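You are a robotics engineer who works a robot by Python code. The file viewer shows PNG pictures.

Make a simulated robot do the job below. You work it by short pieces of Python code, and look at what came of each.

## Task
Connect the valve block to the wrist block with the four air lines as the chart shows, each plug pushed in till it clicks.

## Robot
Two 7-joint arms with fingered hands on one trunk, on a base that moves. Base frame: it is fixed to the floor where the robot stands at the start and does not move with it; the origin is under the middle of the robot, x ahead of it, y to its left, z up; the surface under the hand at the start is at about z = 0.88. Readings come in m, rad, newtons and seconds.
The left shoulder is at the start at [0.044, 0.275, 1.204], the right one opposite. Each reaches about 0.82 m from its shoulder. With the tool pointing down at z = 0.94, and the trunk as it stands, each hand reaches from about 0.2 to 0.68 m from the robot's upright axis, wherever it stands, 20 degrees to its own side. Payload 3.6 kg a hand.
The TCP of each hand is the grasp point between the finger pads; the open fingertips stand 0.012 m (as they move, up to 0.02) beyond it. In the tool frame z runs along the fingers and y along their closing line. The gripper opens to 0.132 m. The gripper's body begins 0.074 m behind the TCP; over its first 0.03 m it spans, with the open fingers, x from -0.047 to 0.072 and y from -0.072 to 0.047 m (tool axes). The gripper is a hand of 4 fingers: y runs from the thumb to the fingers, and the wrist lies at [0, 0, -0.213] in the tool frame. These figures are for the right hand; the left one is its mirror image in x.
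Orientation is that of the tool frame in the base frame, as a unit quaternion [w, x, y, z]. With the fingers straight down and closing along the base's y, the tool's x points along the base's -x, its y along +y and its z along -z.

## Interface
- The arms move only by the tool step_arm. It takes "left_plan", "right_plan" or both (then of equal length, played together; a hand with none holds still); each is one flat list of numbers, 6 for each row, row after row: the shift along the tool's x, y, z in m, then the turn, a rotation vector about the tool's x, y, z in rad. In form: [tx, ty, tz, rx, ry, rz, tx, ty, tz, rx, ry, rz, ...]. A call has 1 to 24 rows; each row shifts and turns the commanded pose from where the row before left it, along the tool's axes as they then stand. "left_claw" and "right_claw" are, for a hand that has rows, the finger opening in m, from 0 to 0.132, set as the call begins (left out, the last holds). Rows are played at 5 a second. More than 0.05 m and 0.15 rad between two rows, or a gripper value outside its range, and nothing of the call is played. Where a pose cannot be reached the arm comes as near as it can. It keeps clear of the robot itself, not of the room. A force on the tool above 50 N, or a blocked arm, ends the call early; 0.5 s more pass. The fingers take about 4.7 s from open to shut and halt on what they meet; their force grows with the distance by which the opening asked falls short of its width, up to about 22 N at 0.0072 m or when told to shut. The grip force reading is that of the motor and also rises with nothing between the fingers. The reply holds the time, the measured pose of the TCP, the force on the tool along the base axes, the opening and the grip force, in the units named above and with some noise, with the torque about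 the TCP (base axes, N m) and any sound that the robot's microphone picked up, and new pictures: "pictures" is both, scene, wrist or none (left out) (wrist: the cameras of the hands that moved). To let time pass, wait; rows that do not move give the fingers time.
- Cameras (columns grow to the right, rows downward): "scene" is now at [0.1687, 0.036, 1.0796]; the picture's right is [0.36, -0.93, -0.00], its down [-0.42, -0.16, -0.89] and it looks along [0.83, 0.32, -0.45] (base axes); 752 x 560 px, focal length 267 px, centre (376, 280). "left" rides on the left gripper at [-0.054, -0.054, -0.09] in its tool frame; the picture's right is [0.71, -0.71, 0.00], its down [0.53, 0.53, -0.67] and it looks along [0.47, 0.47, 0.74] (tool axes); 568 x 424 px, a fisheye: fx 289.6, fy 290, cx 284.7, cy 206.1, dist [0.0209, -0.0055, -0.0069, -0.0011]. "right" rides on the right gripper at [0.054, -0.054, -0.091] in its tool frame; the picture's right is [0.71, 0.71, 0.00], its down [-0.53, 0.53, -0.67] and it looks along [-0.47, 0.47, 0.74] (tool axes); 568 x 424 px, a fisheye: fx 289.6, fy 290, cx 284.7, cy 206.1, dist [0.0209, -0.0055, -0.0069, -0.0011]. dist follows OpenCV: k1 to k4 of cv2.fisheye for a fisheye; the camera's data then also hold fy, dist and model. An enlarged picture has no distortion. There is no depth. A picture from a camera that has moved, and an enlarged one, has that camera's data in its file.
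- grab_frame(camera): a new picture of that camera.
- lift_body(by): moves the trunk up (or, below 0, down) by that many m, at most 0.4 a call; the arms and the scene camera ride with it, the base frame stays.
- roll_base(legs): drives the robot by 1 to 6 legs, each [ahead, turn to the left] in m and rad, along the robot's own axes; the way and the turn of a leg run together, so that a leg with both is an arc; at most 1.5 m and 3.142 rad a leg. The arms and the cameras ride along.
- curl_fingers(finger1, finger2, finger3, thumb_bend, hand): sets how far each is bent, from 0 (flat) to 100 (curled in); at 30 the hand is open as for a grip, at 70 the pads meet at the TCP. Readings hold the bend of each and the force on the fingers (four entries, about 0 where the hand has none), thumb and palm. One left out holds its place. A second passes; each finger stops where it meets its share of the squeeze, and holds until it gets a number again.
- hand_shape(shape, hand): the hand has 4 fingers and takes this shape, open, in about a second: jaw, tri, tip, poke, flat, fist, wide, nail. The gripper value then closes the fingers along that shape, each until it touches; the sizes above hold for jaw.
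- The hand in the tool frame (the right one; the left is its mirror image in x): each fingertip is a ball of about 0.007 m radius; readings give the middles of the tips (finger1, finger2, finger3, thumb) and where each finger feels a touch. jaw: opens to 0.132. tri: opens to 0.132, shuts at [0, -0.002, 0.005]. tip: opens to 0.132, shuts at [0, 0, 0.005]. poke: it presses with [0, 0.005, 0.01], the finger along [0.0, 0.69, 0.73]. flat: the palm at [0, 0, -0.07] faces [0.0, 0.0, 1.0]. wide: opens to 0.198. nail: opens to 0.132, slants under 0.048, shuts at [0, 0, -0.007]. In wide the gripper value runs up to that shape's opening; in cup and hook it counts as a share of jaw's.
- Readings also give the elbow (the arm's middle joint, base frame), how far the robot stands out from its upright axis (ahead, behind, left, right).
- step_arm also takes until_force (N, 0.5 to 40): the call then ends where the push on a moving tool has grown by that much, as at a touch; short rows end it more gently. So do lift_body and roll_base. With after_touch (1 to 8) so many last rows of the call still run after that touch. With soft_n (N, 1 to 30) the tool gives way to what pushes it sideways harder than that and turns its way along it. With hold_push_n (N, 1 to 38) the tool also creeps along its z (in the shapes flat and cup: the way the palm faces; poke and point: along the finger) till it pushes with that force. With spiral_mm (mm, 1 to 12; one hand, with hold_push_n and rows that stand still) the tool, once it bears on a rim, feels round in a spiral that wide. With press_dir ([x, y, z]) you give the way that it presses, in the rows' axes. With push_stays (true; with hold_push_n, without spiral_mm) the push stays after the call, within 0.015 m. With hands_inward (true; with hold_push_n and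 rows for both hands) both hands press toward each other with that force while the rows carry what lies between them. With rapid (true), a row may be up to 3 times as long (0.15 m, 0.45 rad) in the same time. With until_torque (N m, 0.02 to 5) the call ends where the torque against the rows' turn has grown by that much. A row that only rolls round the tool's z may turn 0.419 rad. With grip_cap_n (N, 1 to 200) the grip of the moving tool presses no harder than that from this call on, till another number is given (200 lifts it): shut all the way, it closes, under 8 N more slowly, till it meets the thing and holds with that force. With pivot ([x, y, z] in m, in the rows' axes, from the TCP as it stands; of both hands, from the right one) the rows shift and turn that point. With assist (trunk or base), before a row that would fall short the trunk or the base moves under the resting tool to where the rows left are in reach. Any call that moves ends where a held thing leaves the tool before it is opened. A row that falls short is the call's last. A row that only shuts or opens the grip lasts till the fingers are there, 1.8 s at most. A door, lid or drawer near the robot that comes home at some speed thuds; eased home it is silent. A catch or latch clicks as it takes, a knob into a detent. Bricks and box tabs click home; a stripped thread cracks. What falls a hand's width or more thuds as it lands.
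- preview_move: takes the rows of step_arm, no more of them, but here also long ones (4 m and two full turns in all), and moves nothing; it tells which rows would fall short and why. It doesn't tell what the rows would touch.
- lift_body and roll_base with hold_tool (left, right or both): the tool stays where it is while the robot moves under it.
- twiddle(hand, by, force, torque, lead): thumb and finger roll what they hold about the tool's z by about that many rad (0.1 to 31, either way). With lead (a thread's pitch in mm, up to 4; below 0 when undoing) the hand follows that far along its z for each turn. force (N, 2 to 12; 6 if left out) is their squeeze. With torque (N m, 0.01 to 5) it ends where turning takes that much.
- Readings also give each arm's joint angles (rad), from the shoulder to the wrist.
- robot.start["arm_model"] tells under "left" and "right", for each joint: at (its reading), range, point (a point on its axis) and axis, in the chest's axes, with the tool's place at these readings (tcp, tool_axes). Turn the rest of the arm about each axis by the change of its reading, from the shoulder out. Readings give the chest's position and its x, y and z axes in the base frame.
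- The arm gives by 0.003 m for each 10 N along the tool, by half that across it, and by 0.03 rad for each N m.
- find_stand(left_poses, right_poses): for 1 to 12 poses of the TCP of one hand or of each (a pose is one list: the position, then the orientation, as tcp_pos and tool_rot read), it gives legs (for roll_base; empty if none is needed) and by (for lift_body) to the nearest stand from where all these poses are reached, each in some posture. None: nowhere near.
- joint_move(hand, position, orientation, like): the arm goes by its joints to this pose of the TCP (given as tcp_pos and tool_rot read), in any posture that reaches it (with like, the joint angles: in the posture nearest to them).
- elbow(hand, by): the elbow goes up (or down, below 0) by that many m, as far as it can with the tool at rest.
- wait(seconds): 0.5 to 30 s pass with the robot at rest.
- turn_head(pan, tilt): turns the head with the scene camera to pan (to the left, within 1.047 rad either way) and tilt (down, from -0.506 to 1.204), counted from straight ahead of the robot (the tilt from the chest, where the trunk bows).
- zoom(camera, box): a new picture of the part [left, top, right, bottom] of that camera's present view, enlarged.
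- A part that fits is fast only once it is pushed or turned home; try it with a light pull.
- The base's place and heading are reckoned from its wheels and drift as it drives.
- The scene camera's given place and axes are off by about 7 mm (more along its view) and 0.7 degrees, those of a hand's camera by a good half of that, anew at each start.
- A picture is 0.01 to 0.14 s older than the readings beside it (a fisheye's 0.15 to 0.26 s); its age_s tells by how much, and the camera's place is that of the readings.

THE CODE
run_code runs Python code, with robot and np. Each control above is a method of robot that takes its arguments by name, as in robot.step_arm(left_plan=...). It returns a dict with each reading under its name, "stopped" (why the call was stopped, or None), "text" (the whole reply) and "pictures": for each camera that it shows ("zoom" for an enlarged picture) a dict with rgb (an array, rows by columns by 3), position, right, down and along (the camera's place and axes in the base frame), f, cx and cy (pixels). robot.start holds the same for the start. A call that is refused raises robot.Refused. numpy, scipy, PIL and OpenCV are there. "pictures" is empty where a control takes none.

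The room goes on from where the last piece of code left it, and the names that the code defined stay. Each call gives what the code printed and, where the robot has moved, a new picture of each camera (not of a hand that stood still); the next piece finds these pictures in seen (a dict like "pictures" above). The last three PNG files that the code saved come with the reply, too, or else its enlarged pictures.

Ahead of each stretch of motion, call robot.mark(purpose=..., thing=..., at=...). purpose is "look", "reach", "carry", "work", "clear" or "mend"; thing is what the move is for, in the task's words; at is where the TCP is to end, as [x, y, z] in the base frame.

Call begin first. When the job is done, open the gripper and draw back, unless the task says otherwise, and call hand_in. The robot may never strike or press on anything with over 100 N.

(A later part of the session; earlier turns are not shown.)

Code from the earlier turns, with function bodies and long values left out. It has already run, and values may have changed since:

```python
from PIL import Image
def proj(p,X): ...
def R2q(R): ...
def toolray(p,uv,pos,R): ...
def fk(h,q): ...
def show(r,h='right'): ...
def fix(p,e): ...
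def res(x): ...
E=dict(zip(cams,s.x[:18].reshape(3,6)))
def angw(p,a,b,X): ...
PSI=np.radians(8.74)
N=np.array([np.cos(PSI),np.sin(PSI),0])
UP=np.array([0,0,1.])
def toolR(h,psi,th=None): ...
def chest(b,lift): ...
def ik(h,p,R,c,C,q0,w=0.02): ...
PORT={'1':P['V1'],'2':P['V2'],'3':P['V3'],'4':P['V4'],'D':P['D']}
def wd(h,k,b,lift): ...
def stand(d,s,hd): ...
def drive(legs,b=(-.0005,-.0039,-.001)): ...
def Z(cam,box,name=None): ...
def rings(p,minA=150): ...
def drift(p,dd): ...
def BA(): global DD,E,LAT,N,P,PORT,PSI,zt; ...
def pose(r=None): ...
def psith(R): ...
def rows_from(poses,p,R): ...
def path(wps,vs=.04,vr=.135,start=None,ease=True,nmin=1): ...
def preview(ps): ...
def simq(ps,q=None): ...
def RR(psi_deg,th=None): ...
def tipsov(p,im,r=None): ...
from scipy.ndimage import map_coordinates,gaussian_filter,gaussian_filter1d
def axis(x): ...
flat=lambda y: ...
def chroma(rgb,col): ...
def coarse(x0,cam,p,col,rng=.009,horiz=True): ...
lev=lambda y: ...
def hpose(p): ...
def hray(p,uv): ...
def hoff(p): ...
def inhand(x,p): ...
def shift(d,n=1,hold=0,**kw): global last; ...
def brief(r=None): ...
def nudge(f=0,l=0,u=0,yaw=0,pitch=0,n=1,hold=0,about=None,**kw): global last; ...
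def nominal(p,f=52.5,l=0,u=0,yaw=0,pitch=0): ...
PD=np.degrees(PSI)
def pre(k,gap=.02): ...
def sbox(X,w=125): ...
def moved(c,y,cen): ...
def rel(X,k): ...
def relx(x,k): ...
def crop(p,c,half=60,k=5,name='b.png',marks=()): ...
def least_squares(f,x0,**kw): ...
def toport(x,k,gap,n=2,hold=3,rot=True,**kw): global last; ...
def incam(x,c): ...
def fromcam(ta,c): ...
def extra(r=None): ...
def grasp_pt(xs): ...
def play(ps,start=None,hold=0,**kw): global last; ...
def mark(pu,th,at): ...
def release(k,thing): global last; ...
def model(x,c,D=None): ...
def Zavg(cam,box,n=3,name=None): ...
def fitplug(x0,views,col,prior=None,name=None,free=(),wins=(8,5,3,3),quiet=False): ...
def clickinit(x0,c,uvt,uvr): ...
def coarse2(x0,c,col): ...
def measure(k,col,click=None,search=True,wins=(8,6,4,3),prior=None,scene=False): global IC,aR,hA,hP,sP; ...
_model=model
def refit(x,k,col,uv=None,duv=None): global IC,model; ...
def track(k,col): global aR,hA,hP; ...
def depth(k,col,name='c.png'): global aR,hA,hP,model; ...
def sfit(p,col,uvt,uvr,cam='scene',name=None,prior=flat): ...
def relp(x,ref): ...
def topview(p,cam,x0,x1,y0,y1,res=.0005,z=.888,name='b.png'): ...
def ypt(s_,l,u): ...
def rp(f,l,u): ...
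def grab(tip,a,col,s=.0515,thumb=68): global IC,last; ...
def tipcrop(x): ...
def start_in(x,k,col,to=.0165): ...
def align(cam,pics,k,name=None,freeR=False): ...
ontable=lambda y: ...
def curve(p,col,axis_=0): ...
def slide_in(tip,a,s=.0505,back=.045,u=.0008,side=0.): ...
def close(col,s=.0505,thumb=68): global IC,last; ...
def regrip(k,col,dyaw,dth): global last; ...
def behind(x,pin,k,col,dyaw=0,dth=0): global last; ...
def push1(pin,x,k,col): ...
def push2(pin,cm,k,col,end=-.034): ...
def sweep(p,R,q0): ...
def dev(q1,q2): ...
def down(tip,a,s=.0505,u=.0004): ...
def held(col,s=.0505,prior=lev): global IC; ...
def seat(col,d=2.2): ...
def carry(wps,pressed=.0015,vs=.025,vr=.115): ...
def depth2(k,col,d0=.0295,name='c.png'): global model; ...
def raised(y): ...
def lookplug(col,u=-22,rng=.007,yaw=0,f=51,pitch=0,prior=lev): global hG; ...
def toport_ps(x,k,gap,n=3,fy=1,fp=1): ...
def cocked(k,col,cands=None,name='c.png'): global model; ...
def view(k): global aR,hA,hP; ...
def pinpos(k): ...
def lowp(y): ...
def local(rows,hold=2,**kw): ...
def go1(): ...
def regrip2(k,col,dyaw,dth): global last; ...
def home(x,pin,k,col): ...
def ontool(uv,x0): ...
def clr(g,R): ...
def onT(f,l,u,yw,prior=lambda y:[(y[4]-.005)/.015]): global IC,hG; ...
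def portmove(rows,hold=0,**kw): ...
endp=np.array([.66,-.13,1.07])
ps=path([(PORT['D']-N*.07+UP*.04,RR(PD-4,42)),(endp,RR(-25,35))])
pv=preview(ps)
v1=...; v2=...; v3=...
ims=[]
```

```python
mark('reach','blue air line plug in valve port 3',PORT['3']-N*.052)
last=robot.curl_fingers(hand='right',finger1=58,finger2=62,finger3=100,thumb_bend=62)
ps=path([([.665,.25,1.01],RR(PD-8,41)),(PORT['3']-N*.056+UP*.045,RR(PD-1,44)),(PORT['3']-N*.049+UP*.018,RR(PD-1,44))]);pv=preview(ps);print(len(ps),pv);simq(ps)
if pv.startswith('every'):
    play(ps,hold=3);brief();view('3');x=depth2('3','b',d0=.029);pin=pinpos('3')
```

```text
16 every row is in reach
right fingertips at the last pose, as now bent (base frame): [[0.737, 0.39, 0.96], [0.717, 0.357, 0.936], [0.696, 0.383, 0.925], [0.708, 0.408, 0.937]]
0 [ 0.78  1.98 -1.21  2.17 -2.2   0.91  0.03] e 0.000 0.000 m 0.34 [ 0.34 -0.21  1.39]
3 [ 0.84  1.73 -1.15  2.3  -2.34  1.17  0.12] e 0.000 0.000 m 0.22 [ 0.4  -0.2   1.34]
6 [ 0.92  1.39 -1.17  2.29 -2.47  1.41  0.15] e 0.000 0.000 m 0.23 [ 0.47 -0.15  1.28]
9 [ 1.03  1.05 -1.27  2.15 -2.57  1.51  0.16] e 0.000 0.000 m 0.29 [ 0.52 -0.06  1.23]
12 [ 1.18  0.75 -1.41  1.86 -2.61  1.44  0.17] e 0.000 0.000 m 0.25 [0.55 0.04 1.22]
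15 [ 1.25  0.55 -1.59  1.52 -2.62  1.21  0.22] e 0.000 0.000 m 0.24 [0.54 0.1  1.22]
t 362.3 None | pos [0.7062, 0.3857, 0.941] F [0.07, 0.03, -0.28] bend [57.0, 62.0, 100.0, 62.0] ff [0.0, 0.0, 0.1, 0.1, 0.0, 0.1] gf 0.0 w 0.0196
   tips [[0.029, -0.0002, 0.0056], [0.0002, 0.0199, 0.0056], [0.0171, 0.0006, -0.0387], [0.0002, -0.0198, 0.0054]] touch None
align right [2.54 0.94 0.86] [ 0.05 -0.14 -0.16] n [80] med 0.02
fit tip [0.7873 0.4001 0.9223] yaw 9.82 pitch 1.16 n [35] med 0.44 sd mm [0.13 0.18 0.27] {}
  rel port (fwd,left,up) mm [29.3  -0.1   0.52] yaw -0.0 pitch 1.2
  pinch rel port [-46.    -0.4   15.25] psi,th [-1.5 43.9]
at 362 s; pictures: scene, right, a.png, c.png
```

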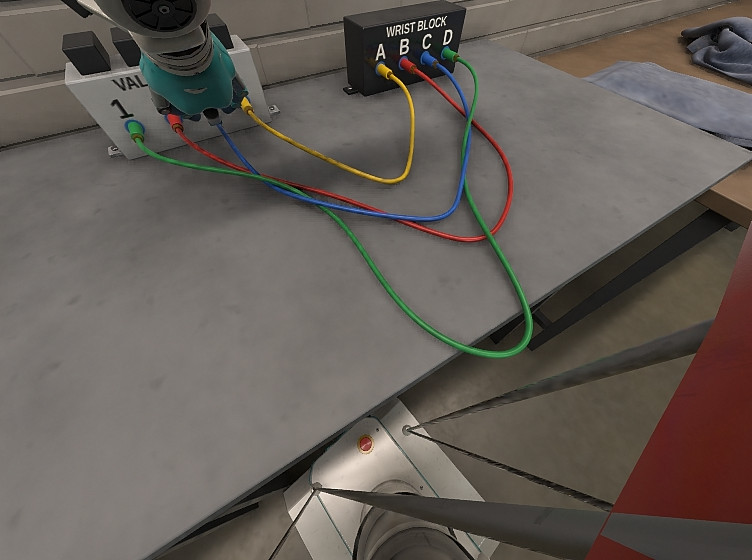

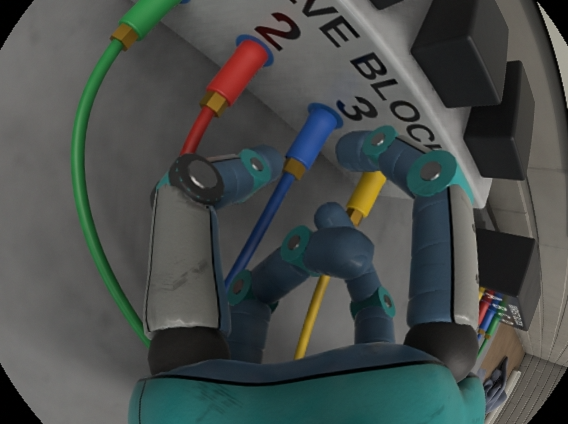

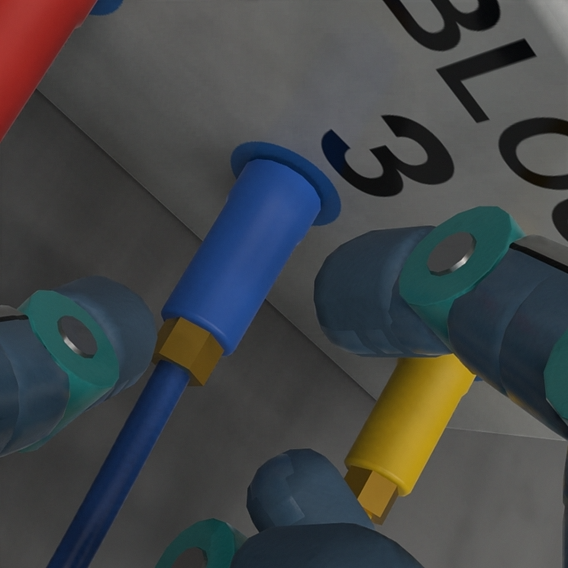

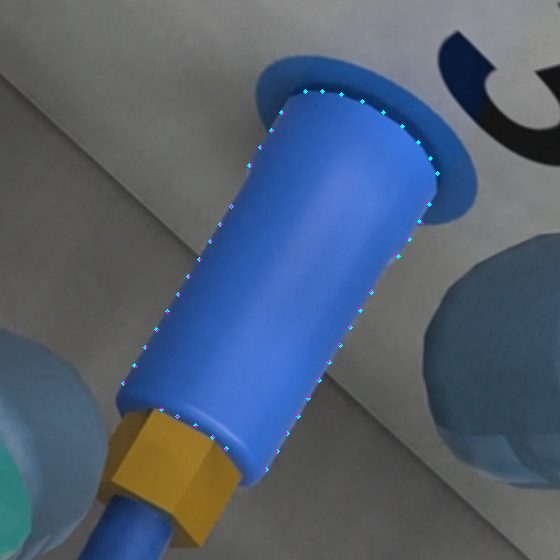

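```python
d=PORT['3']-N*.048-UP*.0025-pin;p_,R_=pose()
play([(p_+d*.55,R_),(p_+d,R_)]);last=robot.curl_fingers(hand='right',finger2=71,thumb_bend=70);last=robot.wait(seconds=.5);brief()
view('3');pin=pinpos('3');r_=rel(pin,'3')
if abs(r_[1])<2.5 and -5<r_[2]<0:
    mark('work','blue air line plug into valve port 3',PORT['3']-N*.045)
    f_=-32-r_[0];l_=-r_[1];u_=-2.5-r_[2]
    portmove([(f_*s_,l_,u_) for s_ in(.2,.4,.6,.8,1)],hold=2,until_force=22);brief()
    view('3');x=depth2('3','b',d0=.0298);pin=pinpos('3')
```

```text
t 364.5 None | pos [0.7048, 0.385, 0.9243] F [-0.25, -0.85, 0.02] bend [57.0, 68.0, 100.0, 70.0] ff [0.0, 0.0, 0.1, 0.1, 0.0, 0.0] gf 0.0 w 0.015
   tips [[0.029, -0.0002, 0.0056], [-0.0008, 0.0104, 0.0062], [0.0171, 0.0006, -0.0387], [0.0, -0.0077, 0.0053]] touch None
align right [ 1.41 -0.28 -0.21] [ 0.06 -0.14 -0.15] n [79] med 0.15
  pinch rel port [-48.07  -0.47  -2.17] psi,th [-1.6 44. ]
t 366.3 None | pos [0.711, 0.3887, 0.9235] F [-16.23, -4.58, 1.04] bend [57.0, 67.0, 100.0, 70.0] ff [0.0, 1.1, 0.0, 0.1, 1.0, 0.0] gf 1.3 w 0.0144
   tips [[0.029, -0.0002, 0.0056], [-0.0008, 0.0104, 0.0062], [0.0171, 0.0006, -0.0387], [-0.0003, -0.0062, 0.0059]] touch [None, [0.0033, 0.0072, 0.0098], None, [0.0037, -0.0039, 0.0096]]
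align right [ 1.62 -0.17  0.72] [ 0.05 -0.13 -0.24] n [68] med 0.05
fit tip [0.7883 0.3998 0.9223] yaw 8.85 pitch 1.22 n [26] med 0.23 sd mm [0.12 0.18 0.26] {}
  rel port (fwd,left,up) mm [30.24 -0.49  0.59] yaw -1.0 pitch 1.2
  pinch rel port [-41.42   1.27  -1.87] psi,th [-1.3 43.5]
at 366 s; pictures: scene, right, left, a.png, c.png
```

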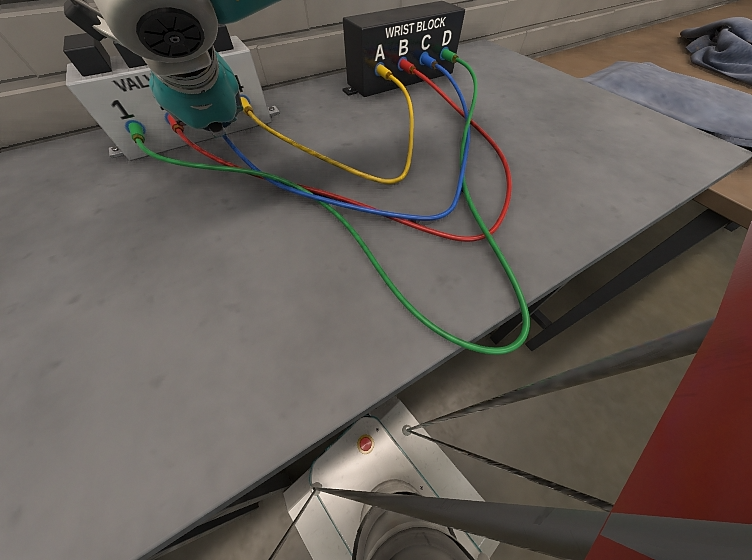

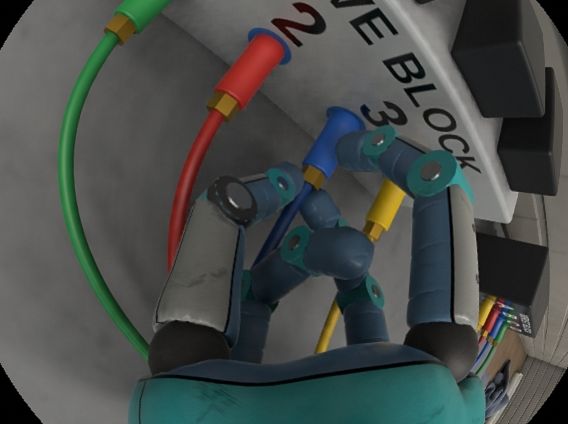

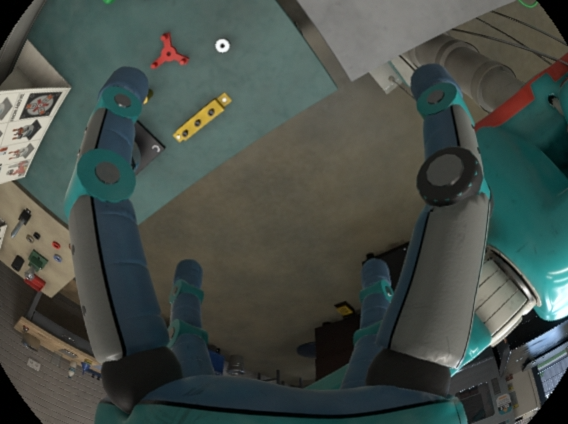

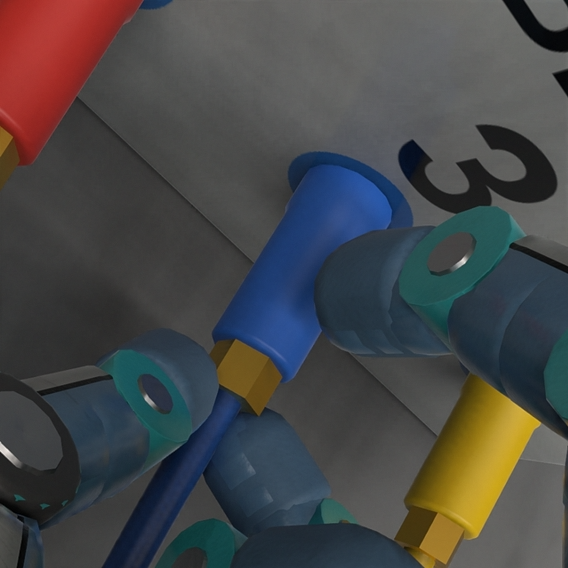

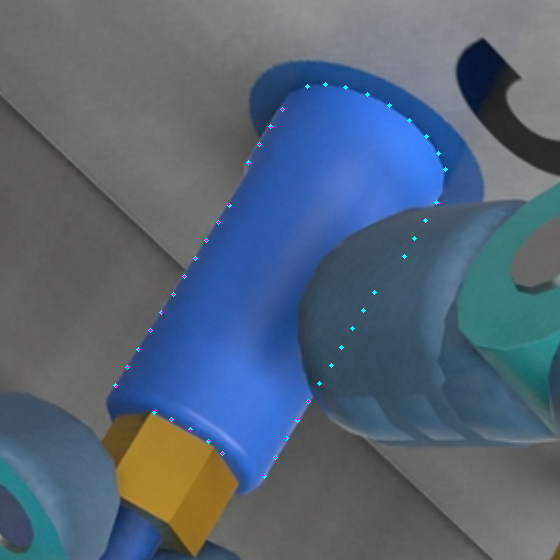

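```python
endp=np.array([.62,.26,1.10])
mark('clear','blue air line plug in valve port 3',endp)
shift(-N*.016,1);last=robot.curl_fingers(hand='right',finger2=61,thumb_bend=62);brief()
view('3');x=depth2('3','b',d0=.0298)
ps=path([(PORT['3']-N*.068+UP*.045,RR(PD-2,43)),(endp,RR(-5,38))]);pv=preview(ps);print(len(ps),pv)
if pv.startswith('every'):
    play(ps);last=robot.curl_fingers(hand='right',finger1=30,finger2=30,finger3=30,thumb_bend=30);last=robot.wait(seconds=2.5);brief()
    v1=Z('scene',[105,65,285,165],'a.png');v2=Z('scene',[350,15,480,105],'b.png')
```

```text
t 367.9 None | pos [0.7046, 0.3865, 0.9242] F [0.4, 0.25, 0.16] bend [57.0, 62.0, 100.0, 63.0] ff [0.0, 0.0, 0.0, 0.1, 0.0, 0.0] gf 0.0 w 0.0197
   tips [[0.029, -0.0002, 0.0056], [0.0001, 0.0193, 0.0052], [0.0171, 0.0006, -0.0387], [-0.0006, -0.0197, 0.0053]] touch None
align right [ 2.84  0.32 -0.51] [ 0.06 -0.13 -0.15] n [79] med 0.07
fit tip [0.7881 0.4    0.922 ] yaw 9.05 pitch 0.74 n [25] med 0.17 sd mm [0.16 0.19 0.28] {}
  rel port (fwd,left,up) mm [30.1  -0.34  0.29] yaw -0.8 pitch 0.7
8 every row is in reach
right fingertips at the last pose, as now bent (base frame): [[0.642, 0.257, 1.118], [0.618, 0.239, 1.1], [0.606, 0.259, 1.145], [0.621, 0.278, 1.1]]
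t 373.8 None | pos [0.6177, 0.259, 1.1054] F [0.01, -0.05, 0.08] bend [29.0, 30.0, 35.0, 31.0] ff [0.0, 0.1, 0.1, 0.0, 0.0, 0.0] gf 0.0 w 0.0882
   tips [[0.0732, 0.0005, 0.0041], [0.0004, 0.0718, 0.0051], [-0.0638, 0.0, 0.0058], [-0.0001, -0.0736, 0.0056]] touch None
at 374 s; pictures: scene, right, c.png, a.png, b.png
```

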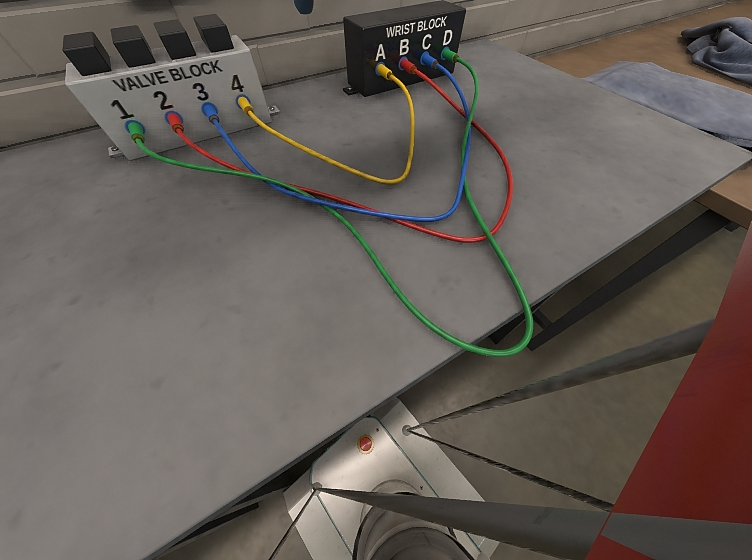

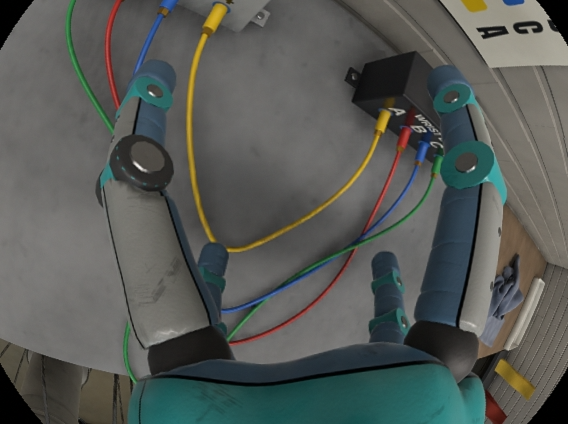

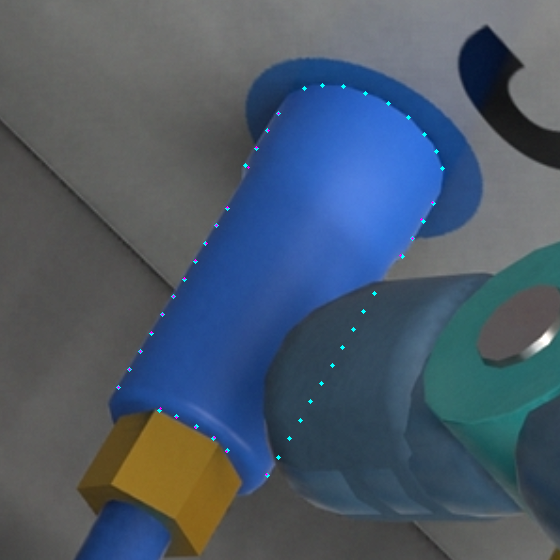

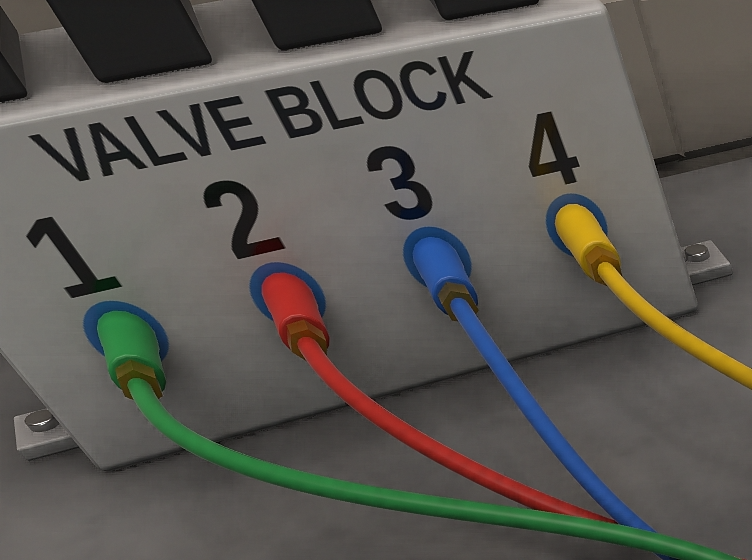

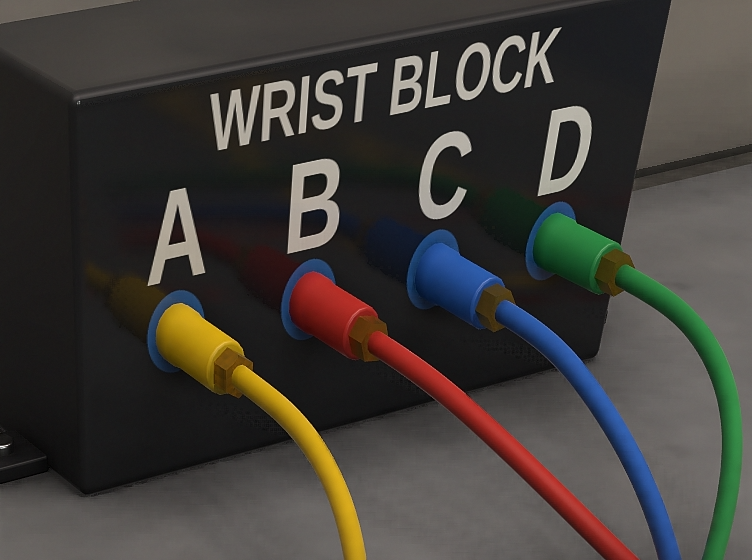

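Request:
hand_in()

```text
Handed in.
```

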